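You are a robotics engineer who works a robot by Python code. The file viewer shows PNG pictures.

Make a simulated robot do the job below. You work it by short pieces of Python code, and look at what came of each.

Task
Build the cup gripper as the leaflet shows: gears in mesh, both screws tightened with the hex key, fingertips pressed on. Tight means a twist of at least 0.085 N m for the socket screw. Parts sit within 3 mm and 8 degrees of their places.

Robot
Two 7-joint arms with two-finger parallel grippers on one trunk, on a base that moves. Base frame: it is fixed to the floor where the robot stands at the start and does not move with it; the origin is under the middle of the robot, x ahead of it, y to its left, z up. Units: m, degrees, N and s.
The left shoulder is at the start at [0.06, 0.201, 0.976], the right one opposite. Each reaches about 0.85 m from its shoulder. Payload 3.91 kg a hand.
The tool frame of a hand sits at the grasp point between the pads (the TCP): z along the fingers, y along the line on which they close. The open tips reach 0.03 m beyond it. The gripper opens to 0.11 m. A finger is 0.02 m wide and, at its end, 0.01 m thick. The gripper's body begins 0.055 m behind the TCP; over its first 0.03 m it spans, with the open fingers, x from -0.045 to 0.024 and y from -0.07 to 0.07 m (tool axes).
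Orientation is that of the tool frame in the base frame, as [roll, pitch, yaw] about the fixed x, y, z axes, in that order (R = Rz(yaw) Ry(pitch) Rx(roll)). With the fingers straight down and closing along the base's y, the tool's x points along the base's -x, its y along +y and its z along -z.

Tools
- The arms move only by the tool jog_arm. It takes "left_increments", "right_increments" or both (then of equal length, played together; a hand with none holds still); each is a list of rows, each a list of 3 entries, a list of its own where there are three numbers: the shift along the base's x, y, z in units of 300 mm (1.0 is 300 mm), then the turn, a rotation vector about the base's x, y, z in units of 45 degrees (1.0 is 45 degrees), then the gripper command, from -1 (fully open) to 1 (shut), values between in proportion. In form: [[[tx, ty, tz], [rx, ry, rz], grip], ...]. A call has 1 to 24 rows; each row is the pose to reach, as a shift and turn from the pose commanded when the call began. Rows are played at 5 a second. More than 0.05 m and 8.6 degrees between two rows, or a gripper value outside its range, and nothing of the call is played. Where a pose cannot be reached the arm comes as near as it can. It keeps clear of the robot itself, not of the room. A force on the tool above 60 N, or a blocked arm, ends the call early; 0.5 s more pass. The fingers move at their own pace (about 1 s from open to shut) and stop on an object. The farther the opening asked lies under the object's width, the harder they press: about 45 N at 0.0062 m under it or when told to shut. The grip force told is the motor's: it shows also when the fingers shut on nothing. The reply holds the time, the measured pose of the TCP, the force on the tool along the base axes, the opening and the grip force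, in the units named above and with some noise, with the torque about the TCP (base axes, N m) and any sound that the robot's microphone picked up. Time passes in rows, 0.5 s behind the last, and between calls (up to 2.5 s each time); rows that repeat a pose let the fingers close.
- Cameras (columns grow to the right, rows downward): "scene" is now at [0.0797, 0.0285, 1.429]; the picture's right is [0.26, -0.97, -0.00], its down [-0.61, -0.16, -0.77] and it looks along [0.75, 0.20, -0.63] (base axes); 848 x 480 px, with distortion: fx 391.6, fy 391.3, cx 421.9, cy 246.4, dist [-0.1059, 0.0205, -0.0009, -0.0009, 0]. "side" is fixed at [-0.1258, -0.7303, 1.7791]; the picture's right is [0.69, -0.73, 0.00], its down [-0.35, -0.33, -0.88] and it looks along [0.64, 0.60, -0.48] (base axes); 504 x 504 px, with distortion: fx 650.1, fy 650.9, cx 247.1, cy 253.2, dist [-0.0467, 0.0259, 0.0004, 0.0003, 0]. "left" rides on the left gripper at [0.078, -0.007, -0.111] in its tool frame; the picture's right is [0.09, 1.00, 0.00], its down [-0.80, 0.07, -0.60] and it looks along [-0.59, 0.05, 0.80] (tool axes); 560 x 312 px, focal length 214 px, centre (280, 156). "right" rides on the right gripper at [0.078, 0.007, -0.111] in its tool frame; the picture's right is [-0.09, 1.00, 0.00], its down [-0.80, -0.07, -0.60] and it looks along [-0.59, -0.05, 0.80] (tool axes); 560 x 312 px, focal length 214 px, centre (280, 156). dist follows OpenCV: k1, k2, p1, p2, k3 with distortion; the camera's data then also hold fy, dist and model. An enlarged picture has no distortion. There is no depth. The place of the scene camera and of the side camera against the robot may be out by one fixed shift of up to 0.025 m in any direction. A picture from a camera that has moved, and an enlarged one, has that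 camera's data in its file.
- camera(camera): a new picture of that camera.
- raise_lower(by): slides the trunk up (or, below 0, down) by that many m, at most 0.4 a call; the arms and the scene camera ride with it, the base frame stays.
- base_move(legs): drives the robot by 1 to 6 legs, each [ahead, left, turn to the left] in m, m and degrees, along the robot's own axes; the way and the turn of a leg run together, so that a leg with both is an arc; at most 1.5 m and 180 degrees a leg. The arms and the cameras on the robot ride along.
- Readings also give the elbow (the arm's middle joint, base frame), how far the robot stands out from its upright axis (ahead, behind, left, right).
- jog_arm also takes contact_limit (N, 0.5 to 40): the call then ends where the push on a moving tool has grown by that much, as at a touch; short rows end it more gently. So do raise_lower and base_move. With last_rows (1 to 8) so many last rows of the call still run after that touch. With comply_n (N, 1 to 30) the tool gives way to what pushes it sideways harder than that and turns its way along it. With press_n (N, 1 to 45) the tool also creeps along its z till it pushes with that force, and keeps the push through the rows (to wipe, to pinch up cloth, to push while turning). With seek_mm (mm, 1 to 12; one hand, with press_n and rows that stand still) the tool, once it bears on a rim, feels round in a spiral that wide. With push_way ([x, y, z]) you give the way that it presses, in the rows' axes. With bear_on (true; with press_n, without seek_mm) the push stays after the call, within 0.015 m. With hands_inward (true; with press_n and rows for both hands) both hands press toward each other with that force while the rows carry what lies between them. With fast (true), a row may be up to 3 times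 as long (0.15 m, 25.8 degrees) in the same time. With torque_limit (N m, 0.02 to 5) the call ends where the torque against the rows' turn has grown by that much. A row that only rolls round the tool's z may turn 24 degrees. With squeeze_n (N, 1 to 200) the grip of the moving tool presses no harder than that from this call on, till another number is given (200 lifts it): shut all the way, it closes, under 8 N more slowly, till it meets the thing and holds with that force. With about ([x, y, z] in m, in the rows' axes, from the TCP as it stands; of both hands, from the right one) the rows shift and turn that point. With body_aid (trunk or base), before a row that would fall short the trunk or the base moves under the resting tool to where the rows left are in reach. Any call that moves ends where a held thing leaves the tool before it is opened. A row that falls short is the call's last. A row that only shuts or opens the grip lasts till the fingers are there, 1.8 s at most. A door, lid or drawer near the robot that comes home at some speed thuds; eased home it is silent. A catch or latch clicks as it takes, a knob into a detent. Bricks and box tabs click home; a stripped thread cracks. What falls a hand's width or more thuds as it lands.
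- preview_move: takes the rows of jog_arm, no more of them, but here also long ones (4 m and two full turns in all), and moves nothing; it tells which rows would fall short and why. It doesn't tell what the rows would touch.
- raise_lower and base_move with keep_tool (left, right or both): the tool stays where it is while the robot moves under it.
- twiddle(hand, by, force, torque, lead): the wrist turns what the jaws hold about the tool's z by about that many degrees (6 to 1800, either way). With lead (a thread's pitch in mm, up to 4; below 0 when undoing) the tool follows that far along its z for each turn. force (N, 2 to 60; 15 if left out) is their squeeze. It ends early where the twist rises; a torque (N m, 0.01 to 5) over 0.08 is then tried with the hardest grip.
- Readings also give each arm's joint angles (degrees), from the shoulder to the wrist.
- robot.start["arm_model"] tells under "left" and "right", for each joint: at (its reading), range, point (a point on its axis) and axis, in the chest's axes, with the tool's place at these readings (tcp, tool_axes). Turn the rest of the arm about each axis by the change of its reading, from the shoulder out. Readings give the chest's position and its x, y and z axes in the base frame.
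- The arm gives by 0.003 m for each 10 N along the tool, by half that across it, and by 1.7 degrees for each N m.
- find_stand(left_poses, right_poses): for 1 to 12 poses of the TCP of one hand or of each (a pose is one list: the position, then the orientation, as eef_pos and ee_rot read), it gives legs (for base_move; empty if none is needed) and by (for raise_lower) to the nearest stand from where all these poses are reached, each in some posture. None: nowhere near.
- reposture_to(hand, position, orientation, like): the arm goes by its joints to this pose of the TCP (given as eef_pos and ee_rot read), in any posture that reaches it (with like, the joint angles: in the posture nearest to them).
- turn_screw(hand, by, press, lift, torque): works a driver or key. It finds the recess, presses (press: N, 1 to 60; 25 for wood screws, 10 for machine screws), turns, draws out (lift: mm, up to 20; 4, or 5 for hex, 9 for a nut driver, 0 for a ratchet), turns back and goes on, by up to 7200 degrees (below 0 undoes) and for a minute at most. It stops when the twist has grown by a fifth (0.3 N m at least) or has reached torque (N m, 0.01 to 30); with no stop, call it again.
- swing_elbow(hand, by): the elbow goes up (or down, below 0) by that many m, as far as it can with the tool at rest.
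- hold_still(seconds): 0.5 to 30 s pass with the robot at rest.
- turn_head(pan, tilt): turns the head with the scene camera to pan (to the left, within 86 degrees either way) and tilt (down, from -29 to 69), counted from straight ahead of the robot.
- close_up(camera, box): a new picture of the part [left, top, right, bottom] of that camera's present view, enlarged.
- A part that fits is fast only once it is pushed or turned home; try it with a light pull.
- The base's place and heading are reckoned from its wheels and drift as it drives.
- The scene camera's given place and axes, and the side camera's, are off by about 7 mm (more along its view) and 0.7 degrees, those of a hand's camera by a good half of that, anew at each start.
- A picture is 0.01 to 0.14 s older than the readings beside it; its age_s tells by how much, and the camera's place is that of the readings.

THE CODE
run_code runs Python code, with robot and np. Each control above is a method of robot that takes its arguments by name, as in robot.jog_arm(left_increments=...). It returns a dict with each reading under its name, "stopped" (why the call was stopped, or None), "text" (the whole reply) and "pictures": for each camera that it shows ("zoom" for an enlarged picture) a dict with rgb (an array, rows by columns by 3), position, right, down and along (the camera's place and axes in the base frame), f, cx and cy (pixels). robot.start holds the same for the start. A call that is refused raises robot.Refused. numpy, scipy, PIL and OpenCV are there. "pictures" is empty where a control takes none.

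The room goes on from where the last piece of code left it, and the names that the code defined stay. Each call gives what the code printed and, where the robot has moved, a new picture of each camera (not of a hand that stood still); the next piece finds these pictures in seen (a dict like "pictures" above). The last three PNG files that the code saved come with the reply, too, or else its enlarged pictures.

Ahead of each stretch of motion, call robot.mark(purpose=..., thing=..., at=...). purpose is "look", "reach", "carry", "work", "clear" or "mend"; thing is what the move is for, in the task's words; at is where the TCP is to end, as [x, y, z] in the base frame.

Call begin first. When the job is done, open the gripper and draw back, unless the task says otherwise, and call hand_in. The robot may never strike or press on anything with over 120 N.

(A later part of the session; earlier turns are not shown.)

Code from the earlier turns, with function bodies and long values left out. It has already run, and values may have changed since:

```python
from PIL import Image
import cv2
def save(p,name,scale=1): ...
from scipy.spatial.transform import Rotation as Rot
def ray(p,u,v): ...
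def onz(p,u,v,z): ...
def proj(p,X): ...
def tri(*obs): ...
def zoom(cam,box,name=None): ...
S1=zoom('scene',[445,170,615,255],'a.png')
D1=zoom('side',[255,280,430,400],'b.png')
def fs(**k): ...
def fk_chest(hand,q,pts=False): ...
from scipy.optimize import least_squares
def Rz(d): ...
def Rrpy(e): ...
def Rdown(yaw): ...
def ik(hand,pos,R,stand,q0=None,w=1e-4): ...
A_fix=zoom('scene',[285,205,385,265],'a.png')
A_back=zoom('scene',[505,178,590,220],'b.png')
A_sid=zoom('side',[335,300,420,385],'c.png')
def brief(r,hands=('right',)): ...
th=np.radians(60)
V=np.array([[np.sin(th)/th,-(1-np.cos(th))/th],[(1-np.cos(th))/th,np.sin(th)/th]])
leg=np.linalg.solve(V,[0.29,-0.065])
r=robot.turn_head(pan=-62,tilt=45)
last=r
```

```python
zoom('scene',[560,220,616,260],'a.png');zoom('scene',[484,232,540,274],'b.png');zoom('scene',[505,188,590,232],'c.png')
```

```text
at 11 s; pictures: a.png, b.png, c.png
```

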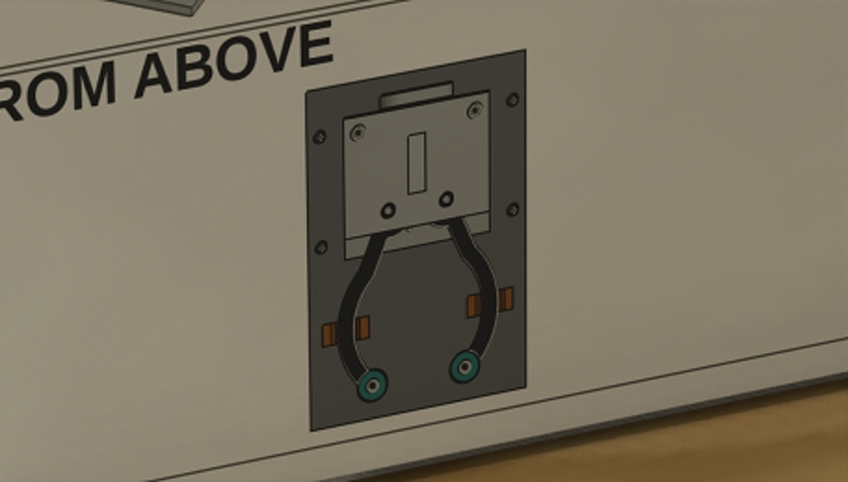

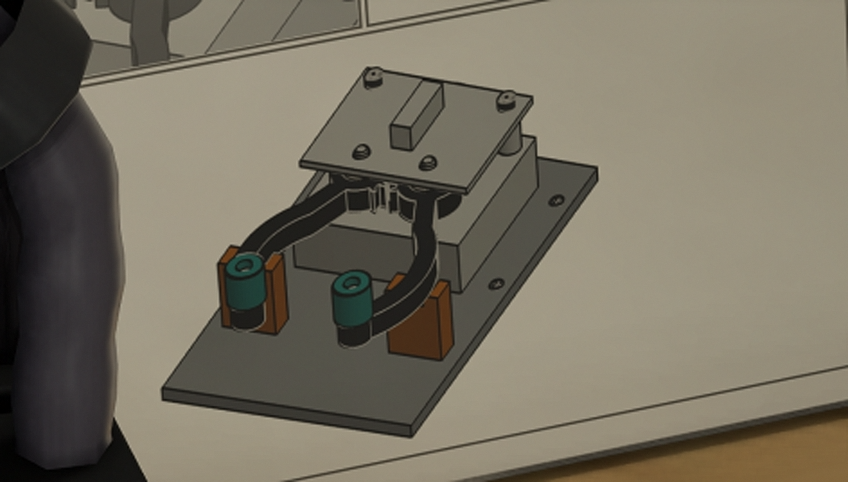

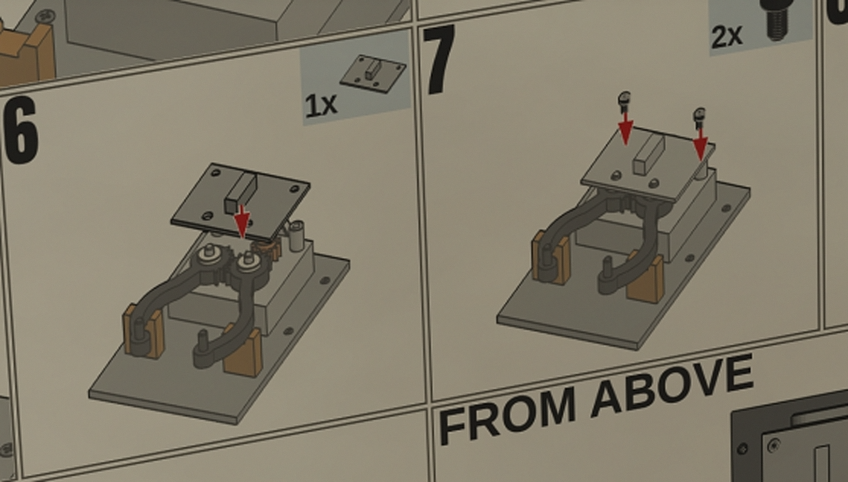

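```python
B_fix=zoom('scene',[70,335,190,450],'a.png');B_sfix=zoom('side',[100,272,190,362],'b.png');B_hfix=zoom('right',[270,62,372,156],'c.png')
print({k:v for k,v in B_fix.items() if k!='rgb'});print({k:v for k,v in B_hfix.items() if k!='rgb'})
```

```text
{'position': array([ 0.3567, -0.101 ,  1.517 ]), 'right': array([-0.0875, -0.9962,  0.0013]), 'down': array([-0.7061,  0.0611, -0.7055]), 'along': array([ 0.7027, -0.0626, -0.7087]), 'f': 1394.0, 'cx': 1552.8, 'cy': -330.0, 'age_s': 0.023}
{'position': array([0.5907, 0.1145, 1.4288]), 'right': array([-0.7853,  0.6192,  0.001 ]), 'down': array([0.499 , 0.6319, 0.593 ]), 'along': array([ 0.3666,  0.4662, -0.8051]), 'f': 711.2, 'cx': 143.9, 'cy': 312.0, 'age_s': 0.024}
at 11 s; pictures: a.png, b.png, c.png
```

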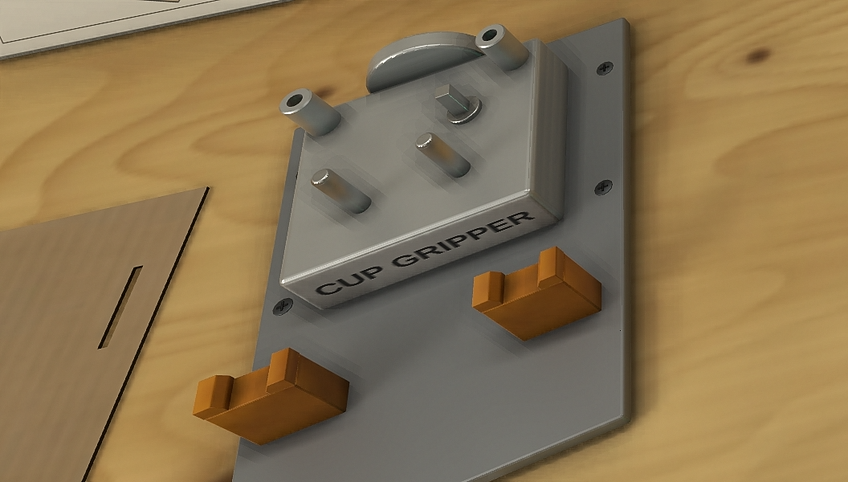

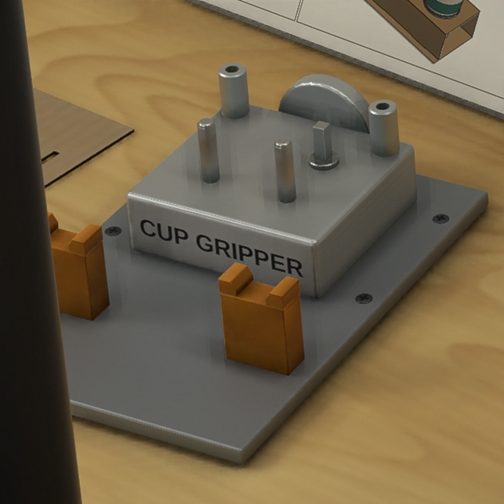

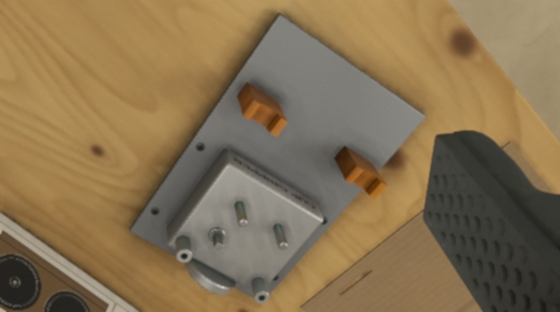

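```python
B_htray=zoom('right',[30,10,135,110],'a.png');B_tray=zoom('scene',[270,222,390,330],'b.png');B_lfix=zoom('left',[130,58,225,148],'c.png')
B_h=seen['right']
```

```text
at 11 s; pictures: a.png, b.png, c.png
```

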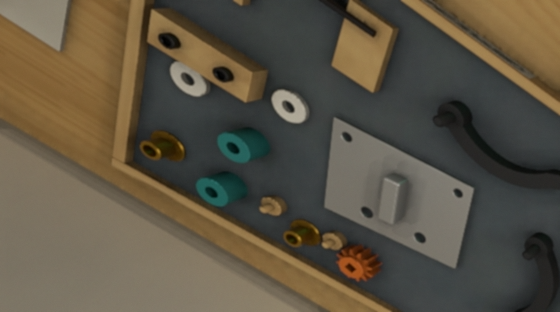

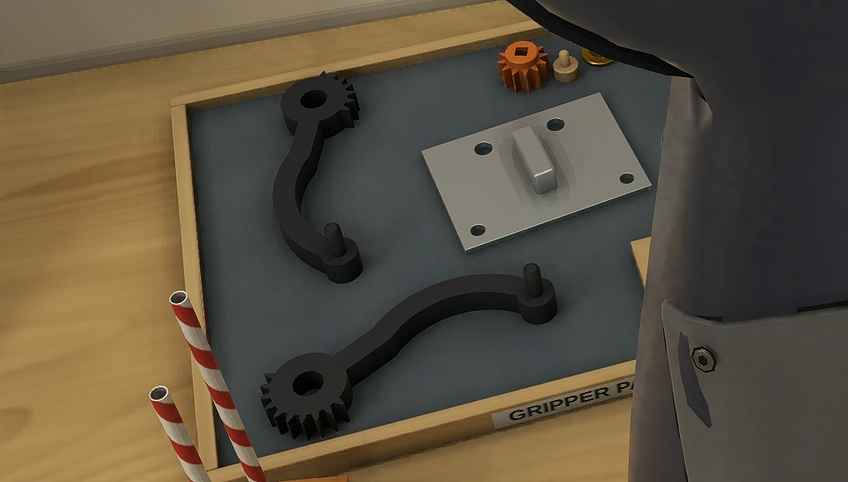

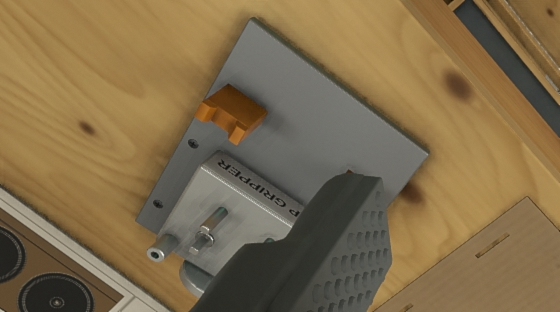

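```python
OBS=[]  # (pic, cam, epoch, name, u, v, sigma_px)
def add(p,cam,ep,d,s=1.5):
    for n,(u,v) in d.items(): OBS.append((p,cam,ep,n,u,v,s))
add(A_fix,'scene',0,dict(pinL=(334,180),pinR=(481,171),postL=(288,93),postR=(566,77),shaft=(494,133),sBL=(231,244),sBR=(674,221),sFL=(198,396),sFR=(667,369)),2)
add(B_fix,'scene',1,dict(pinL=(322,176),pinR=(424,139),postL=(294,100),postR=(489,34),shaft=(444,91),sBR=(604,68),sFR=(603,187),sFL=(283,305)))
add(B_sfix,'side',0,dict(pinL=(206,122),pinR=(283,143),postL=(232,69),postR=(382,105),shaft=(321,124),sBR=(440,218),sFR=(363,298),sFL=(113,230)),2)
add(B_hfix,'right',1,dict(pinR=(243,221),pinL=(283,244),postR=(184,256),postL=(261,297),shaft=(217,244),sFR=(200,147),sBR=(155,211)))
add(B_lfix,'left',1,dict(postR=(155,255),sFR=(193,143),sBR=(158,203)))
add(A_back,'scene',0,dict(pinion=(165,121),bush1=(313,118),teal1=(510,117),teal2=(522,203),bush2=(660,136),wash1=(485,345),scr1=(625,299),scr2=(746,301),hFL=(53,374),hFR=(344,355),hBL=(70,262),hBR=(211,253)),2)
add(A_sid,'side',0,dict(pinion=(124,77),bush1=(225,103),teal1=(344,139),teal2=(289,189),bush2=(442,180),wash1=(205,268),scr1=(285,263),scr2=(362,288),hFR=(112,246),hBR=(97,165)),2)
add(B_htray,'right',1,dict(pinion=(352,268),bush1=(294,239),teal1=(211,192),teal2=(233,148),bush2=(151,151),wash1=(288,106),scr1=(221,75),scr2=(167,41),hFR=(346,136),hFL=(458,193),hBR=(366,212),hBL=(419,238)))
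add(B_tray,'scene',1,dict(pinion=(522,52),hFL=(477,230),hFR=(627,178),hBL=(483,148),hBR=(555,124),fAhole=(313,98),fBhole=(308,383),fApin=(332,227),fBpin=(531,267),straw1=(178,297),straw2=(159,393)))
add(S1,'scene',0,dict(fApin=(195,198),fBpin=(380,261),straw1=(180,84),straw2=(166,134)))
add(D1,'side',0,dict(fAhole=(176,141),fBhole=(53,237),fBpin=(185,249),fApin=(120,186)))
CAMS=['scene','side','right','left']
def cor(p,cam,ep,C):
    # corrected picture pose. C: dict of params
    R=np.array([p['right'],p['down'],p['along']]).T; U,_,Vt=np.linalg.svd(R); R=U@Vt
    o=np.array(p['position'],float); c=C[cam]
    o=o+R@c[:3]; R=R@Rot.from_rotvec(c[3:6]).as_matrix()
    if cam=='scene': o=o+(Rz(56.7) if ep else np.eye(3))@C['shift']
    if ep==0:
        D=Rz(np.degrees(C['drift'][2])); o=D@o+np.r_[C['drift'][:2],0]; R=D@R
    q=dict(p); q['position']=o; q['right'],q['down'],q['along']=R.T
    return q
PRI={'scene':[.005,.005,.008,.009,.009,.009],'side':[.015,.015,.015,.012,.012,.012],'right':[.003,.003,.004,.005,.005,.005],'left':[.003,.003,.004,.005,.005,.005],'shift':[.012]*3,'drift':[.01,.01,.02]}
EXTRA=[]
def BA(verbose=True,jit=(0.0003,0.0008)):
    global CAL,PT
    names=sorted({o[3] for o in OBS if sum(1 for k in OBS if k[3]==o[3])>1})
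    X0=[tri(*[(o[0],o[4],o[5]) for o in OBS if o[3]==n])[0] for n in names]
    keys=list(PRI); sz=[len(PRI[k]) for k in keys]; sig=np.concatenate([PRI[k] for k in keys]); nc=len(sig)
    pics={}
    for o in OBS:
        if o[3] in names: pics.setdefault(id(o[0]),[]).append(o)
    def unp(x):
        C={};i=0
        for k,s in zip(keys,sz): C[k]=x[i:i+s]; i+=s
        return C,dict(zip(names,x[nc:].reshape(-1,3)))
    def f(x):
        C,P=unp(x); res=[x[:nc]/sig]
        for L in pics.values():
            q=cor(L[0][0],L[0][1],L[0][2],C)
            uv=proj(q,np.array([P[o[3]] for o in L]))
            res.append(((uv-np.array([[o[4],o[5]] for o in L]))/np.array([[o[6]] for o in L])).ravel())
        for e in EXTRA: res.append(np.atleast_1d(e(C,P)))
        return np.concatenate(res)
    s=least_squares(f,np.r_[np.zeros(nc),np.ravel(X0)],x_scale=0.001,loss='soft_l1',f_scale=2)
    CAL,PT=unp(s.x); cov=np.linalg.inv(s.jac.T@s.jac); sd=np.sqrt(np.diag(cov)); Cs,Ps=unp(sd)
    if verbose:
        print('rms',np.sqrt(np.mean(s.fun**2)))
        for k in keys: print(k,CAL[k],'+-',Cs[k])
        for n in names: print(n,PT[n],'+-',(Ps[n]*1000).round(1))
    for L in pics.values():
        q=cor(L[0][0],L[0][1],L[0][2],CAL)
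        for o in L:
            e=proj(q,PT[o[3]])-o[4:6]
            if np.linalg.norm(e)>2.5*o[6]: print('  big',o[1],o[2],o[3],e.round(1))
EXTRA.append(lambda C,P:np.array([P['sBR'][2]-P['sFL'][2],P['sFR'][2]-P['sBR'][2],P['postL'][2]-P['postR'][2],P['pinL'][2]-P['pinR'][2],P['bush1'][2]-P['bush2'][2],P['teal1'][2]-P['teal2'][2],P['hFL'][2]-P['hBR'][2],P['hFR'][2]-P['hBL'][2]])/0.0002)
BA()
```

```text
rms 0.2891741403259439
scene [-0.0009 -0.0016 -0.0008  0.0039 -0.0008  0.0048] +- [0.0041 0.0045 0.0058 0.0034 0.0039 0.0038]
side [ 0.0045 -0.0159 -0.0059  0.0031 -0.0017 -0.0039] +- [0.0099 0.0094 0.0116 0.0057 0.0059 0.0034]
right [ 0.0005 -0.0005  0.0014 -0.0007  0.0007  0.0013] +- [0.0027 0.0026 0.0036 0.0042 0.0038 0.0038]
left [-0.0002 -0.0004 -0.0003  0.0005 -0.0003 -0.0001] +- [0.0028 0.0026 0.0037 0.0043 0.0045 0.0046]
shift [ 0.0012 -0.0022  0.0077] +- [0.0057 0.0048 0.0066]
drift [-0.0007  0.0004  0.0063] +- [0.0055 0.0063 0.002 ]
bush1 [ 1.0657 -0.0326  0.8927] +- [6.8 4.  6.7]
bush2 [ 1.0805 -0.1281  0.8927] +- [6.9 4.6 6.7]
fAhole [1.0306 0.1178 0.8884] +- [7.5 3.9 7.5]
fApin [0.9216 0.0921 0.9057] +- [5.5 3.4 6.5]
fBhole [0.8405 0.0962 0.8916] +- [5.2 3.5 7. ]
fBpin [ 0.8878 -0.0042  0.9057] +- [5.1 3.7 6.4]
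hBL [0.9951 0.0276 0.8782] +- [6.1 3.6 6.7]
hBR [ 1.0089 -0.0097  0.8786] +- [6.1 3.8 6.7]
hFL [0.9376 0.0274 0.8786] +- [5.6 3.5 6.7]
hFR [ 0.9667 -0.0473  0.8782] +- [5.7 3.9 6.7]
pinL [0.6847 0.4153 0.9377] +- [3.8 4.3 6.1]
pinR [0.6984 0.3783 0.9377] +- [3.9 4.  6.1]
pinion [1.0506 0.008  0.8942] +- [6.6 3.8 6.7]
postL [0.7277 0.4526 0.9314] +- [4.2 4.6 6.2]
postR [0.7554 0.3783 0.9314] +- [4.3 4.  6.2]
sBR [0.7663 0.355  0.8756] +- [4.3 3.9 6.7]
sFL [0.6562 0.4545 0.8756] +- [3.8 4.7 6.7]
sFR [0.7007 0.3312 0.8756] +- [3.9 3.7 6.7]
scr1 [ 0.9845 -0.1156  0.8958] +- [6.  4.4 6.6]
scr2 [ 0.9912 -0.1464  0.8961] +- [6.  4.6 6.6]
shaft [0.7283 0.3887 0.9283] +- [4.1 4.1 6.3]
straw1 [0.7477 0.0903 1.0677] +- [4.2 3.3 4.9]
straw2 [0.7077 0.0896 1.0678] +- [4.  3.3 4.9]
teal1 [ 1.0731 -0.0863  0.8967] +- [6.8 4.3 6.6]
teal2 [ 1.0267 -0.0895  0.8967] +- [6.4 4.2 6.6]
wash1 [ 0.9793 -0.0834  0.8795] +- [5.9 4.2 6.7]
at 11 s; pictures: none, as the robot has not moved
```

```python
P0=cor(robot.start['pictures']['scene'],'scene',0,CAL); D0=cor(robot.start['pictures']['side'],'side',0,CAL)
print('leaflet TL',tri((P0,632,114),(D0,447,263)),'BL',tri((P0,615.5,240),(D0,407,398)))
print('cup top',tri((P0,558,254),(D0,277,368)))
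print('leaflet2 TR',tri((P0,417.5,93.5),(D0,265.5,197)),'TL',onz(D0,143,165,1.13))
print('tray BR',tri((cor(A_back,'scene',0,CAL),719,103),(cor(B_htray,'right',1,CAL),112,168)))
q=cor(S1,'scene',0,CAL)
for uv in [(100,80),(400,93),(800,108)]: print('wall foot',onz(q,*uv,0.87))
STAND=(0.2682,-0.0676,56.8,1.0754)
q=np.array(last['right_joint angles'])
for p,y in [([0.8,0.06,1.2],35),([0.95,0,1.08],15),([1.0657,-0.0326,0.98],13),([1.0657,-0.0326,0.91],13),([1.0805,-0.128,0.91],13),([1.0805,-0.128,0.98],13),([0.69,0.4,0.95],20)]:
    q,e,P=ik('right',p,Rdown(y),STAND,q); print(p,np.round(q),round(e,4),'elbow',P[3].round(3),'wrist',P[5].round(3))

CUR={}
def upd(r):
    global last
    last=r
    for h in ('left','right'):
        if h+'_eef_pos' in r: CUR[h]=(np.array(r[h+'_eef_pos'],float),Rrpy(r[h+'_ee_rot']))
    return r
upd(last)
GR={'left':-1.0,'right':-1.0}
def gw(w): return float(np.clip(1-2*w/0.11,-1,1))
from scipy.interpolate import PchipInterpolator
def plan(hand,wps,v=0.036,w=6.5,n=None,hold=0,ease=True,start=None):
    """wps: list of (pos,R or None,grip or None). returns rows for a smooth path"""
    p0,R0=start or CUR[hand]; Ps=[np.zeros(3)]; Ws=[np.zeros(3)]; Gs=[GR[hand]]
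    for p,R,g in wps:
        Ps.append(np.array(p,float)-p0)
        if R is None: Ws.append(Ws[-1])
        else:
            rv=Rot.from_matrix(R@R0.T).as_rotvec(); a=np.linalg.norm(rv)
            if a>1e-6:
                alt=rv*(a-2*np.pi)/a
                if np.linalg.norm(alt-Ws[-1])<np.linalg.norm(rv-Ws[-1]): rv=alt
            Ws.append(rv)
        Gs.append(Gs[-1] if g is None else g)
    Ps,Ws,Gs=np.array(Ps),np.array(Ws),np.array(Gs)
    d=np.maximum(np.linalg.norm(np.diff(Ps,axis=0),axis=1)/v,np.degrees(np.linalg.norm(np.diff(Ws,axis=0),axis=1))/w)
    d=np.maximum(d,0.3); s=np.r_[0,np.cumsum(d)]
    I=PchipInterpolator(s,np.c_[Ps,Ws,Gs])
    N=n or max(2,int(np.ceil(s[-1]*(1.2 if ease else 1)))+(1 if ease else 0))
    while True:
        t=np.arange(1,N+1)/N
        if ease:
            a=0.22; vm=1/(1-a)
            t=np.where(t<a,vm*t*t/(2*a),np.where(t>1-a,1-vm*(1-t)**2/(2*a),vm*(t-a/2)))
        Y=I(t*s[-1]); Z=np.vstack([np.zeros(7),Y])
        Rs=Rot.from_rotvec(Z[:,3:6]); da=np.degrees((Rs[1:]*Rs[:-1].inv()).magnitude())
        if np.linalg.norm(np.diff(Z[:,:3],axis=0),axis=1).max()<0.049 and da.max()<8.5: break
        N+=1
    rows=[[(y[:3]/0.3).tolist(),(np.degrees(y[3:6])/45).tolist(),float(np.clip(y[6],-1,1))] for y in Y]
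    return rows+[rows[-1]]*hold
def rebase(rows,ref):
    p=np.array(ref[0]); R=Rot.from_rotvec(np.radians(np.array(ref[1])*45))
    return [[(np.array(r[0])-p).tolist(),(np.degrees((Rot.from_rotvec(np.radians(np.array(r[1])*45))*R.inv()).as_rotvec())/45).tolist(),r[2]] for r in rows]
def play(rows,**kw):
    """rows: dict hand->rows"""
    n=max(len(x) for x in rows.values()); rows={h:x+[x[-1]]*(n-len(x)) for h,x in rows.items()}
    while True:
        ch={h:x[:24] for h,x in rows.items()}
        r=upd(robot.jog_arm(**{h+'_increments':x for h,x in ch.items()},**kw))
        for h in ch: GR[h]=ch[h][-1][2]
        extra=[l for l in r['text'].split('\n') if not any(l.startswith(k) for k in ('t:','left_','right_','trunk','robot x','stands','chest','head pan','stops so'))]
        if extra: print('  >>',' | '.join(extra))
        if r['stopped'] or len(next(iter(rows.values())))<=24: return r
        rows={h:rebase(x[24:],x[23]) for h,x in rows.items()}
def go(hand,wps,v=0.036,w=6.5,n=None,hold=0,ease=True,**kw):
    r=play({hand:plan(hand,wps,v,w,n,hold,ease)},**kw); brief(r,(hand,)); return r
def prev(hand,wps,**k):
    rows=plan(hand,wps,**k); print(len(rows),'rows')
    if len(rows)>24: rows=[rows[int(round(i))] for i in np.linspace(0,len(rows)-1,24)]
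    print(robot.preview_move(**{hand+'_increments':rows})['text'])
prev('right',[([0.8,0.06,1.2],Rdown(35),gw(0.07)),([0.97,-0.02,1.06],Rdown(13),gw(0.04))])
```

```text
leaflet TL (array([ 1.0347, -0.2131,  1.1301]), [0.0002, 0.0002]) BL (array([ 0.9033, -0.2351,  0.8621]), [0.0036, 0.0036])
cup top (array([ 0.662 , -0.0691,  0.9851]), [0.0008, 0.0008])
leaflet2 TR (array([1.0232, 0.2945, 1.1308]), [0.0005, 0.0005]) TL [0.9486 0.7036 1.13  ]
tray BR (array([ 1.132 , -0.1494,  0.8775]), [0.0005, 0.0005])
wall foot [1.096  0.1709 0.87  ]
wall foot [ 1.1258 -0.0064  0.87  ]
wall foot [ 1.1673 -0.2364  0.87  ]
[0.8, 0.06, 1.2] [  5.   6.  -3.  78. -20.  93.  12.] 0.0 elbow [ 0.586 -0.166  1.391] wrist [0.8   0.06  1.405]
[0.95, 0, 1.08] [ 26.  23. -11.  68. -12.  78.   8.] 0.0 elbow [ 0.668 -0.118  1.348] wrist [0.95  0.    1.285]
[1.0657, -0.0326, 0.98] [40. 47. -9. 38. -8. 81. -1.] 0.0 elbow [ 0.764 -0.096  1.236] wrist [ 1.066 -0.033  1.185]
[1.0657, -0.0326, 0.91] [42. 52. -8. 42. -8. 72. -1.] 0.0 elbow [ 0.776 -0.094  1.213] wrist [ 1.066 -0.033  1.115]
[1.0805, -0.128, 0.91] [ 52.  51.  -7.  39.  -6.  74. -11.] 0.0 elbow [ 0.782 -0.139  1.203] wrist [ 1.081 -0.128  1.115]
[1.0805, -0.128, 0.98] [ 50.  47.  -8.  34.  -6.  82. -11.] 0.0 elbow [ 0.771 -0.139  1.226] wrist [ 1.081 -0.128  1.185]
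[0.69, 0.4, 0.95] [-17.  61. -10.  54. -12.  70.  53.] 0.0 elbow [0.604 0.119 1.261] wrist [0.69  0.4   1.155]
17 rows
every row is in reach
at 11 s; pictures: scene, side
```

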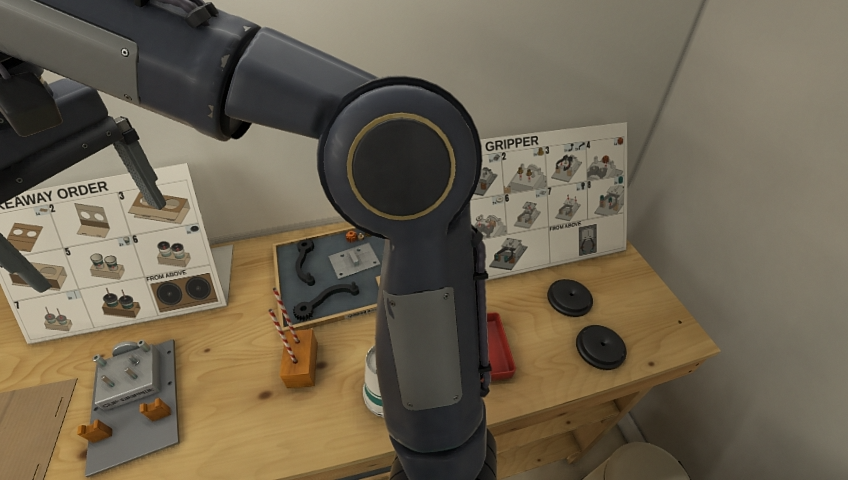

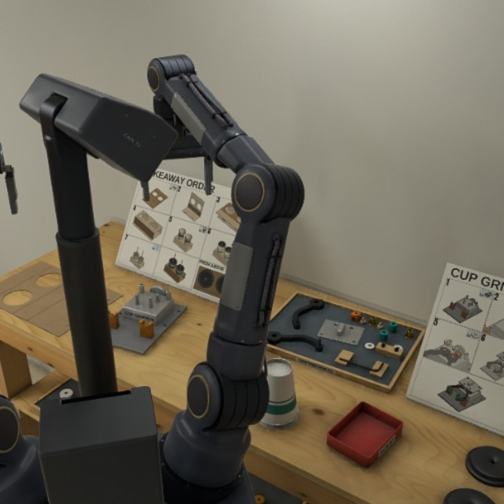

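```python
robot.mark(purpose='reach',thing='first bushing',at=[1.066,-0.033,0.91])
r=go('right',[([0.8,0.06,1.2],Rdown(35),gw(0.07)),([0.99,-0.03,1.04],Rdown(10),gw(0.04))])
H1=robot.camera(camera='right')['pictures']['right']; H1r=last
H1a=zoom('right',[170,30,390,153],'a.png')
H1b=zoom('right',[280,0,460,120],'b.png')
H1c=zoom('right',[140,0,320,100],'c.png')
```

```text
>> right joints allow a turn about the tool's z of: [180.0, -190.0]
t=15.0 stopped=None
 right pos [ 0.9909 -0.0309  1.0385] rot [-179.8, -0.1, -169.9] F [-0.5, -0.4, -0.4] M [-0.01, -0.03, 0.02] w 0.0402 gf 0.0
   q [30.6, 29.1, -15.2, 62.6, -7.6, 75.5, 4.6]
at 15 s; pictures: scene, right, side, a.png, b.png, c.png
```

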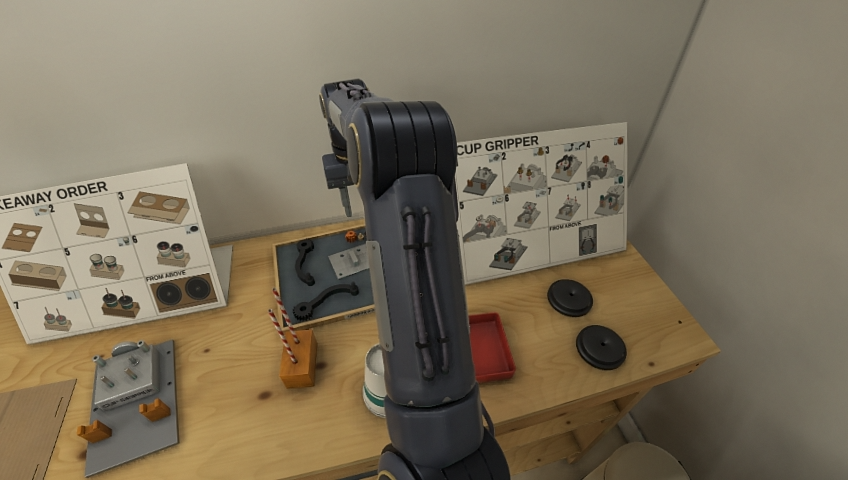

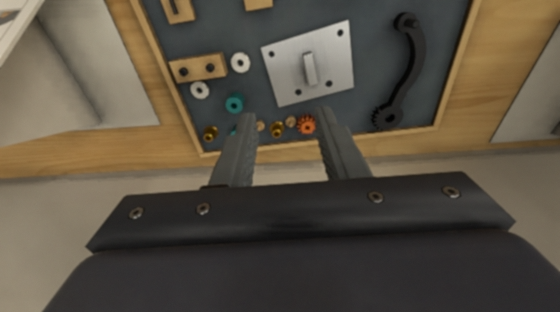

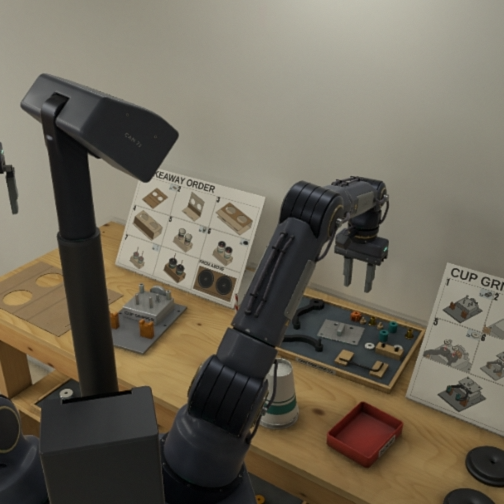

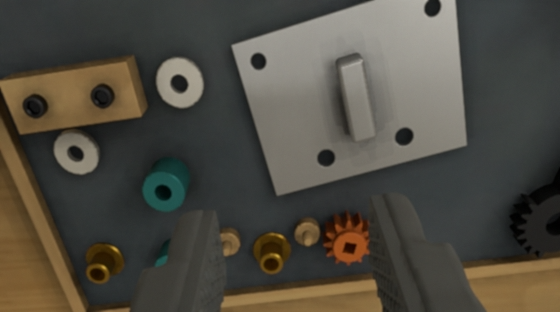

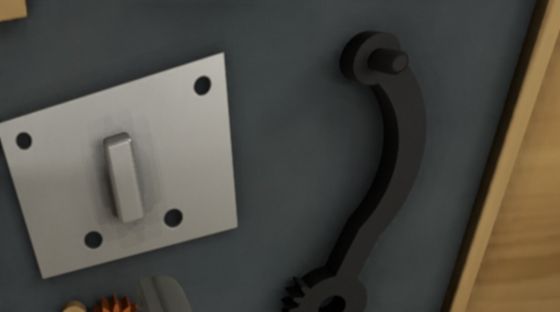

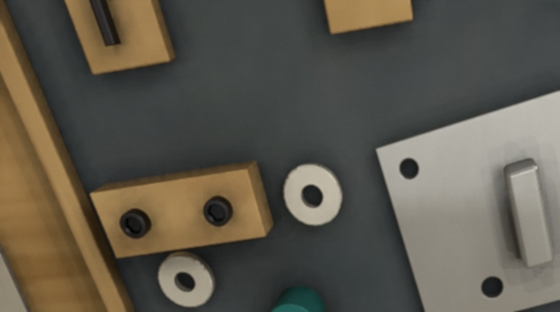

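```python
add(H1a,'right',1,dict(bush1=(271,263),bush2=(97,272),pinion=(349,247),teal2=(163,192),wash1=(179,82),wash2=(76,153),scr1=(102,96),scr2=(34,106),hFR=(258,61),hBR=(326,157),hBL=(404,135)),1.0)
add(H1b,'right',1,dict(fApin=(398,62),hFL=(202,85)),1.2)
add(B_htray,'right',1,dict(wash2=(187,79)))
BA()
def tiles(cam,box,z=5.0):
    W,H={'scene':(848,480),'side':(504,504)}.get(cam,(560,312))
    w,h=W/z,H/z; x0,y0,x1,y1=box
    nx=max(1,int(np.ceil((x1-x0-w)/(w*0.9)))+1); ny=max(1,int(np.ceil((y1-y0-h)/(h*0.9)))+1)
    out=[]
    for x in (np.linspace(x0,x1-w,nx) if nx>1 else [(x0+x1-w)/2]):
        for y in (np.linspace(y0,y1-h,ny) if ny>1 else [(y0+y1-h)/2]):
            x=min(max(x,0),W-w); y=min(max(y,0),H-h)
            out.append(zoom(cam,[x,y,x+w,y+h]))
    return out
def ortho(pics,cam,c,z,size=(0.1,0.06),ppm=10000,yaw=0,name=None,ep=1,grid=0.01,gain=1.0,marks=None,circles=None):
    """top view at height z. picture up = heading yaw, right = to the right of it. returns image, pix->world fn"""
    if isinstance(pics,dict): pics=[pics]
    W,H=int(size[0]*ppm),int(size[1]*ppm)
    up=Rz(yaw)@[1,0,0]; rt=Rz(yaw)@[0,-1,0]; C=np.array([c[0],c[1],z])
    f=lambda u,v: C+rt*(u-W/2)/ppm-up*(v-H/2)/ppm
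    g=lambda X:(W/2+(np.array([X[0],X[1],z])-C)@rt*ppm,H/2-(np.array([X[0],X[1],z])-C)@up*ppm)
    U,Vv=np.meshgrid(np.arange(W),np.arange(H)); X=C+rt*((U.reshape(-1,1)-W/2)/ppm)-up*((Vv.reshape(-1,1)-H/2)/ppm)
    acc=np.zeros((H,W,3)); ws=np.zeros((H,W))
    for p in pics:
        q=cor(p,cam,ep,CAL); uv=proj(q,X).astype(np.float32); h,w=p['rgb'].shape[:2]
        mx,my=uv[:,0].reshape(H,W),uv[:,1].reshape(H,W)
        wt=np.clip(np.minimum(np.minimum(mx,w-1-mx),np.minimum(my,h-1-my)),0,30)
        acc+=cv2.remap(np.asarray(p['rgb']).astype(np.float32),mx,my,cv2.INTER_CUBIC)*wt[...,None]; ws+=wt
    im=acc/np.maximum(ws,1e-6)[...,None]
    im=(255*np.clip(im/255,0,1)**(1/gain)).astype(np.uint8); raw=im.copy()
    if grid:
        st=grid*ppm
        for i in range(-int(W/2/st),int(W/2/st)+1):
            for j in range(-int(H/2/st),int(H/2/st)+1):
                cv2.drawMarker(im,(int(W/2+i*st),int(H/2+j*st)),(0,255,0) if (i or j) else (255,0,0),cv2.MARKER_CROSS,5,1)
    for X in (marks or []):
        u,v=g(X); cv2.drawMarker(im,(int(round(u)),int(round(v))),(255,0,255),cv2.MARKER_CROSS,11,1)
    for X,rad in (circles or []):
        u,v=g(X); cv2.circle(im,(int(u*16),int(v*16)),int(rad*ppm*16),(255,0,255),1,cv2.LINE_AA,4)
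    if name: Image.fromarray(im).save(name)
    return raw,f
T1=tiles('right',[150,0,450,165],4.5)
im,f1=ortho(T1,'right',(1.02,0.0),0.876,(0.36,0.24),4000,yaw=13,name='a.png',gain=1.3)
```

```text
rms 0.3120951626827928
scene [-0.0016 -0.0018 -0.0001  0.0032 -0.0012  0.0051] +- [0.004  0.0045 0.0058 0.003  0.0033 0.0033]
side [ 0.0053 -0.0168 -0.0056  0.0024 -0.002  -0.0032] +- [0.009  0.0092 0.0057 0.0056 0.0055 0.0028]
right [-0.0007  0.0005  0.0029 -0.0014  0.0039  0.0018] +- [0.002  0.0023 0.0034 0.0034 0.003  0.0029]
left [ 0.0003  0.0002  0.0006 -0.0007  0.0011 -0.0006] +- [0.0027 0.0025 0.0036 0.0041 0.004  0.0045]
shift [ 0.0023 -0.0019  0.0071] +- [0.0044 0.0042 0.0065]
drift [-0.0015  0.0017  0.0057] +- [0.0052 0.0061 0.0019]
bush1 [ 1.0674 -0.0305  0.8902] +- [2.7 2.  3.8]
bush2 [ 1.082  -0.1262  0.8902] +- [2.7 2.  3.8]
fAhole [1.0328 0.1204 0.8857] +- [4.7 2.9 5.3]
fApin [0.9234 0.0945 0.9033] +- [2.5 2.  3.7]
fBhole [0.842  0.0987 0.8894] +- [3.5 2.3 4.9]
fBpin [ 0.8894 -0.0019  0.9033] +- [2.8 1.8 4. ]
hBL [0.9963 0.03   0.8759] +- [2.5 2.  3.8]
hBR [ 1.0109 -0.0073  0.8759] +- [2.5 2.  3.8]
hFL [0.9399 0.0298 0.8758] +- [2.4 1.9 3.8]
hFR [ 0.9686 -0.045   0.8758] +- [2.4 1.8 3.8]
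pinL [0.6858 0.4181 0.9361] +- [2.9 2.9 4.2]
pinR [0.6995 0.381  0.9361] +- [2.9 2.7 4.2]
pinion [1.0529 0.0103 0.8914] +- [2.8 2.1 3.9]
postL [0.7289 0.4554 0.9297] +- [3.1 3.  4.2]
postR [0.7565 0.381  0.9297] +- [3.  2.7 4.2]
sBR [0.7674 0.3577 0.8739] +- [2.9 2.7 4.2]
sFL [0.6572 0.4574 0.8739] +- [3.  3.  4.3]
sFR [0.7017 0.3339 0.8739] +- [2.7 2.5 4.2]
scr1 [ 0.9862 -0.1134  0.8933] +- [2.3 1.8 3.8]
scr2 [ 0.9933 -0.1444  0.8934] +- [2.3 1.8 3.8]
shaft [0.7294 0.3915 0.9265] +- [3.  2.8 4.2]
straw1 [0.7492 0.0927 1.0658] +- [2.9 1.9 3.7]
straw2 [0.7092 0.092  1.0658] +- [2.7 1.8 3.7]
teal1 [ 1.0753 -0.0842  0.8939] +- [2.8 2.  3.8]
teal2 [ 1.0292 -0.0875  0.8939] +- [2.5 1.9 3.8]
wash1 [ 0.981  -0.0813  0.8769] +- [2.3 1.8 3.8]
wash2 [ 1.0194 -0.1337  0.8781] +- [2.9 2.3 5.4]
at 15 s; pictures: a.png
```

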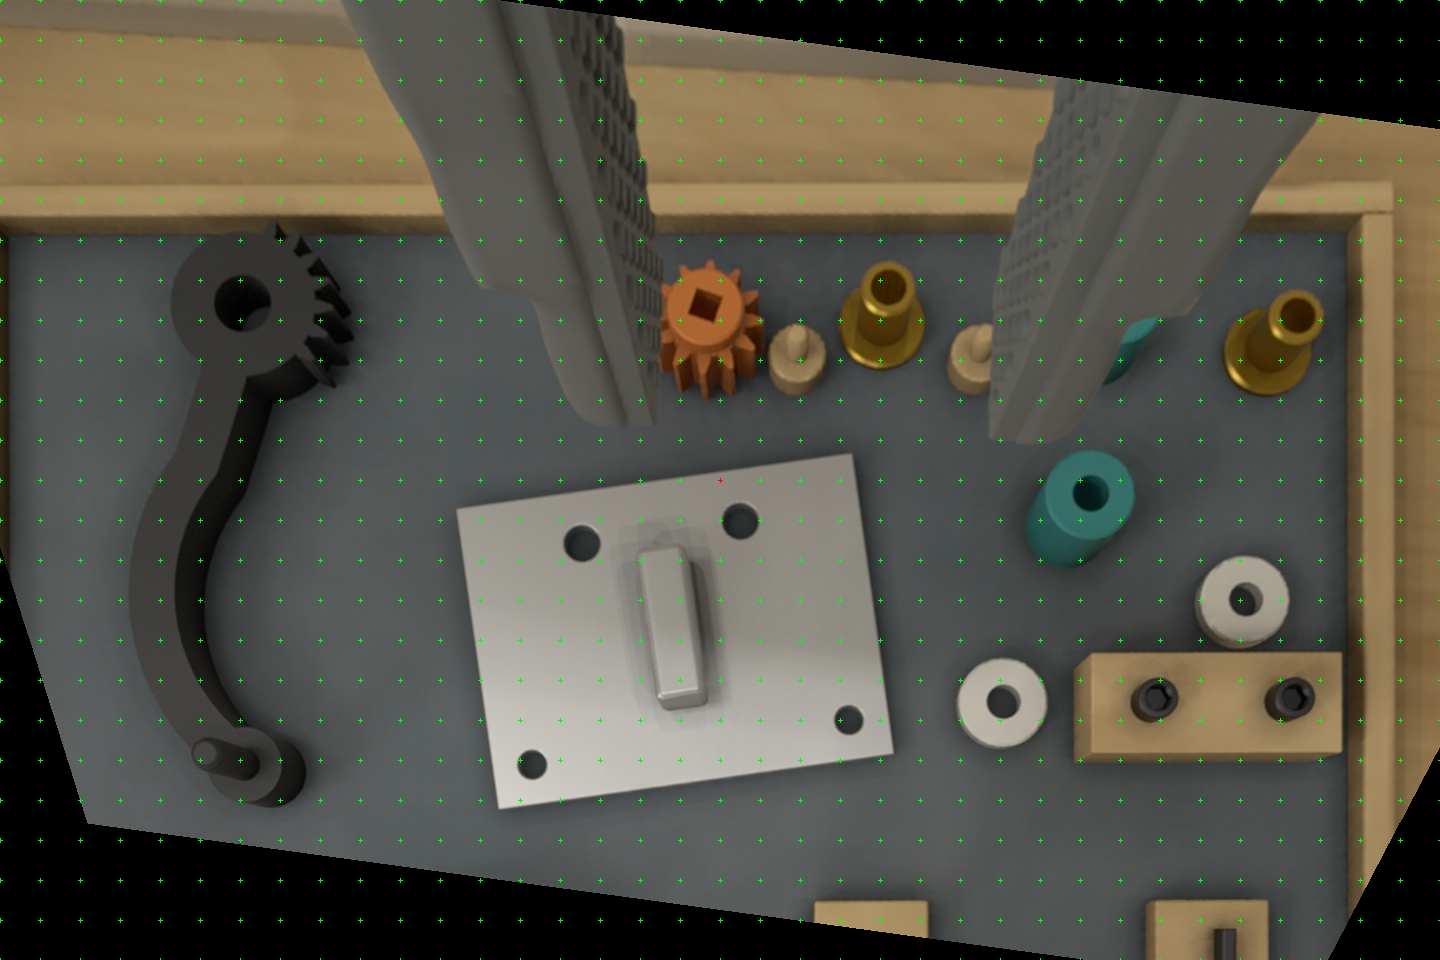

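```python
F1=zoom('right',[232,95,352,162],'a.png')
F1s=zoom('side',[330,240,395,305],'b.png')
F1h=zoom('scene',[315,170,385,225],'c.png')
pos,R=CUR['right']; w=last['right_grip_width']
for nm,p,cam,ep in [('hand',F1,'right',1),('side',F1s,'side',0),('head',F1h,'scene',1)]:
    q=cor(p,cam,ep,CAL)
    print(nm,[proj(q,pos+R@[x,y,0.03]).round(1).tolist() for y in(-w/2,w/2) for x in (0.01,-0.01)])
```

```text
hand [[99.4, 98.1], [118.6, 207.9], [361.3, 77.1], [361.7, 189.7]]
side [[274.3, 409.0], [302.4, 379.7], [151.1, 369.9], [180.0, 341.4]]
head [[624.1, 372.5], [609.4, 321.0], [455.0, 402.5], [443.1, 350.0]]
at 15 s; pictures: a.png, b.png, c.png
```

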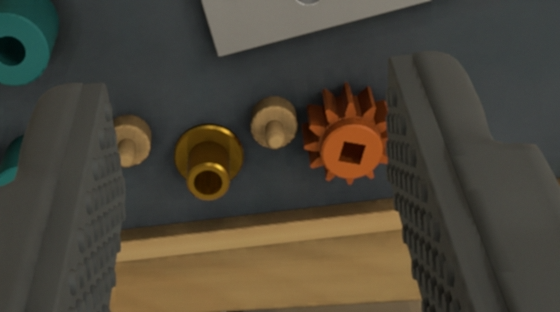

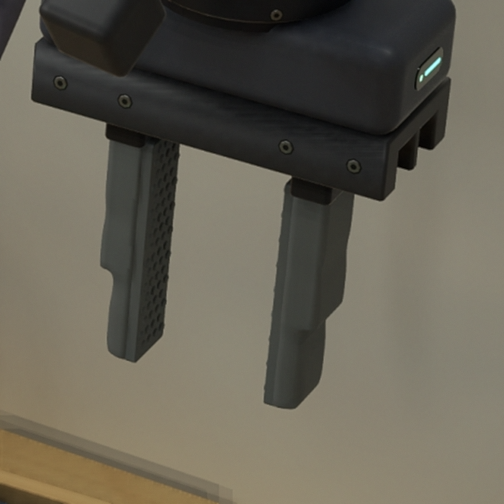

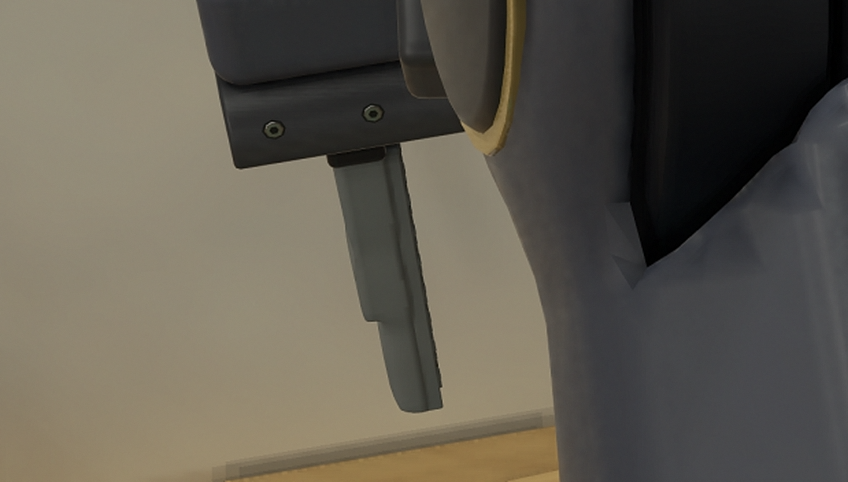

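```python
def crop(p,box,s,name=None,marks=(),gain=1.0):
    x0,y0,x1,y1=box
    M=np.array([[1/s,0,x0],[0,1/s,y0]],float)
    im=cv2.warpAffine(np.asarray(p['rgb']),M,(int((x1-x0)*s),int((y1-y0)*s)),flags=cv2.INTER_CUBIC|cv2.WARP_INVERSE_MAP)
    im=(255*(im/255.)**(1/gain)).astype(np.uint8)
    q=dict(p); q['rgb']=im.copy(); q['f']=p['f']*s; q['cx']=(p['cx']-x0)*s; q['cy']=(p['cy']-y0)*s
    if 'fy' in p: q['fy']=p['fy']*s
    for u,v in marks: cv2.drawMarker(im,(int(round((u-x0)*s)),int(round((v-y0)*s))),(255,0,255),cv2.MARKER_CROSS,11,1)
    if name: Image.fromarray(im).save(name)
    return q
Bc=crop(B_h,(170,85,400,150),6,'a.png',gain=1.4)
F1c=crop(F1,(0,20,560,270),2.5,'b.png',gain=1.4)
# check that zoom pixel convention agrees with the full picture
print(proj(H1,PT['wash1']),proj(H1a,PT['wash1']),H1a['f'],H1a['cx'],H1a['cy'])
```

```text
[241.0769  64.1461] [181.2847  86.6435] 543.5 280.0 319.6
at 15 s; pictures: a.png, b.png
```

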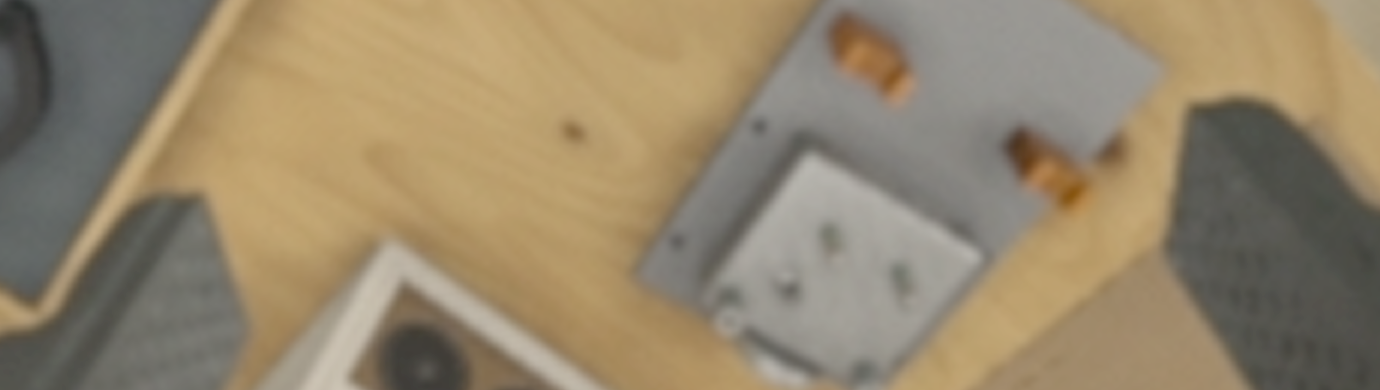

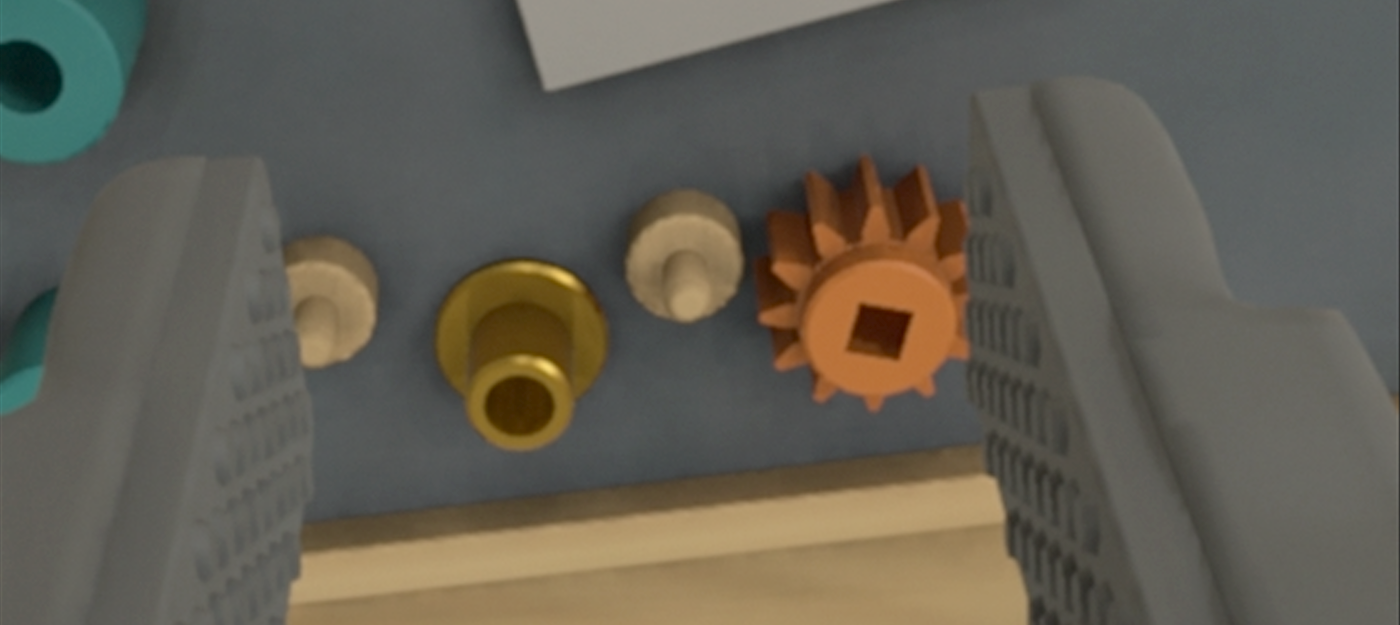

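```python
def camR(p):
    R=np.array([p['right'],p['down'],p['along']]).T; U,_,Vt=np.linalg.svd(R); return U@Vt
print([p['position'].tolist() for p in T1[:4]],H1['position'],H1a['position'])
MS=[]
for p,rr in [(H1,H1r),(robot.start['pictures']['right'],robot.start)]:
    R=Rrpy(rr['right_ee_rot']); print(R.T@(p['position']-rr['right_eef_pos']),Rot.from_matrix(R.T@camR(p)).as_euler('xyz',degrees=True)); MS.append((R.T@(p['position']-rr['right_eef_pos']),R.T@camR(p)))
print(robot.camera(camera='right').keys())
```

```text
[[0.9126, -0.0392, 1.1511], [0.9126, -0.0392, 1.1511], [0.9126, -0.0392, 1.1511], [0.9126, -0.0392, 1.1511]] [ 0.9126 -0.0392  1.1511] [ 0.9126 -0.0392  1.1511]
[ 0.0787  0.0052 -0.1125] [-36.4853  -0.0035  94.9242]
[ 0.0787  0.0051 -0.112 ] [-36.5006  -0.0513  95.011 ]
dict_keys(['stopped', 'text', 'taken', 'pictures'])
at 15 s; pictures: none, as the robot has not moved
```

```python
MS={'right':MS,'left':[]}
def addmount(hand,p,rr):
    R=Rrpy(rr[hand+'_ee_rot']); MS[hand].append((R.T@(p['position']-rr[hand+'_eef_pos']),R.T@camR(p)))
addmount('left',robot.start['pictures']['left'],robot.start)
addmount('right',B_h,{'right_ee_rot':[-180.0,-0.1,-123.2],'right_eef_pos':np.array([0.6406,0.1772,1.3171])})
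addmount('left',B_lfix,{'left_ee_rot':[-180.0,-0.1,-123.2],'left_eef_pos':np.array([0.3303,0.3726,1.3173])})
def mount(hand): return np.mean([m[0] for m in MS[hand]],0),Rot.from_matrix(np.array([m[1] for m in MS[hand]])).mean().as_matrix()
def toolpose(p,hand='right'):
    t,M=mount(hand); R=camR(p)@M.T; return p['position']-R@t,R
print([m[0] for m in MS['right']],[m[0] for m in MS['left']])
PRI['tip']=[0.0007,0.0005,0.0007]
TOBS=[]
def addtip(p,cam,ep,hp,w,side,uv,s=1.5,hand='right'): TOBS.append((p,cam,ep,hp,w,side,uv,s,hand))
def tipres(C,P):
    out=[]
    for p,cam,ep,hp,w,side,uv,s,hand in TOBS:
        pos,R=toolpose(hp,hand); t=C['tip']
        X=pos+R@[0.01+t[0],side*(w/2+0.0008+t[1]),0.03+t[2]]
        out.append((proj(cor(p,cam,ep,C),X)-uv)/s)
    return np.concatenate(out)
EXTRA.append(tipres)
addtip(Bc,'right',1,B_h,0.11,-1,(206,195),3);addtip(Bc,'right',1,B_h,0.11,1,(1188,105),3)
addtip(F1c,'right',1,H1,0.0401,-1,(262,158),4);addtip(F1c,'right',1,H1,0.0401,1,(972,95),4)
addtip(F1s,'side',0,H1,0.0401,-1,(265,404),3);addtip(F1s,'side',0,H1,0.0401,1,(134,362),3)
addtip(F1h,'scene',1,H1,0.0401,1,(441,408),3)
add(F1c,'right',1,dict(bush1=(521,404),pinion=(880,331)),2.5)
BA(); print(tipres(CAL,PT).round(1))
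```

```text
[array([ 0.0787,  0.0052, -0.1125]), array([ 0.0787,  0.0051, -0.112 ]), array([ 0.08  ,  0.0074, -0.1116])] [array([ 0.0775, -0.0103, -0.1116]), array([ 0.0794, -0.0087, -0.1114])]
rms 0.37642113972713
scene [-0.0022 -0.0025  0.0019  0.0012  0.0033  0.0078] +- [0.004  0.0046 0.0057 0.0029 0.0024 0.0027]
side [ 0.0054 -0.0171 -0.0057  0.0004  0.0029 -0.0006] +- [0.0083 0.0081 0.0053 0.005  0.0048 0.0022]
right [-0.0028  0.0025  0.0082  0.0011 -0.0028  0.0065] +- [0.0003 0.0009 0.0011 0.0025 0.0017 0.0017]
left [-0.0008  0.0006  0.0001 -0.0013 -0.0011 -0.001 ] +- [0.0026 0.0024 0.0035 0.0039 0.0036 0.0044]
shift [ 0.0044 -0.004   0.0069] +- [0.0044 0.0041 0.006 ]
drift [-0.0012  0.0056  0.0055] +- [0.0052 0.006  0.0018]
tip [0.0005 0.0002 0.    ] +- [0.0007 0.0002 0.0007]
bush1 [ 1.072  -0.0339  0.8869] +- [1.2 0.3 1.4]
bush2 [ 1.0859 -0.1298  0.887 ] +- [1.2 0.5 1.4]
fAhole [1.0383 0.1176 0.882 ] +- [4.  1.8 3.8]
fApin [0.9288 0.0922 0.8997] +- [1.  0.6 1.3]
fBhole [0.8471 0.0967 0.8862] +- [2.7 1.5 3.3]
fBpin [ 0.8941 -0.0042  0.9001] +- [1.9 0.7 1.9]
hBL [1.0011 0.0271 0.8725] +- [1.1 0.5 1.3]
hBR [ 1.0155 -0.0104  0.8724] +- [1.1 0.4 1.3]
hFL [0.9448 0.0272 0.8724] +- [1.  0.5 1.3]
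hFR [ 0.973  -0.0478  0.8725] +- [0.9 0.4 1.3]
pinL [0.6927 0.418  0.9323] +- [1.6 1.9 2.3]
pinR [0.7063 0.3807 0.9324] +- [1.6 1.8 2.3]
pinion [1.0581 0.0072 0.8877] +- [1.2 0.4 1.5]
postL [0.7361 0.4551 0.9258] +- [1.8 2.  2.3]
postR [0.7635 0.3805 0.9258] +- [1.8 1.7 2.3]
sBR [0.774  0.3568 0.8701] +- [1.7 1.6 2.3]
sFL [0.6642 0.4574 0.8701] +- [1.7 2.  2.3]
sFR [0.7081 0.3333 0.8701] +- [1.5 1.5 2.3]
scr1 [ 0.99   -0.1164  0.8902] +- [0.9 0.4 1.3]
scr2 [ 0.9969 -0.1475  0.8904] +- [0.9 0.4 1.3]
shaft [0.7363 0.391  0.9228] +- [1.8 1.9 2.4]
straw1 [0.7549 0.0916 1.0627] +- [2.1 1.1 1.7]
straw2 [0.7148 0.0911 1.0628] +- [1.9 1.1 1.7]
teal1 [ 1.0794 -0.0877  0.8907] +- [1.5 0.5 1.4]
teal2 [ 1.0332 -0.0907  0.8907] +- [1.1 0.4 1.4]
wash1 [ 0.9851 -0.0842  0.8737] +- [0.9 0.4 1.3]
wash2 [ 1.0229 -0.1368  0.8753] +- [1.9 1.5 4. ]
[ 0.9 -0.6 -0.5  0.6 -0.7 -0.   0.2 -0.1 -0.3 -0.4  0.1  0.1 -0.4 -0.7]
at 15 s; pictures: none, as the robot has not moved
```

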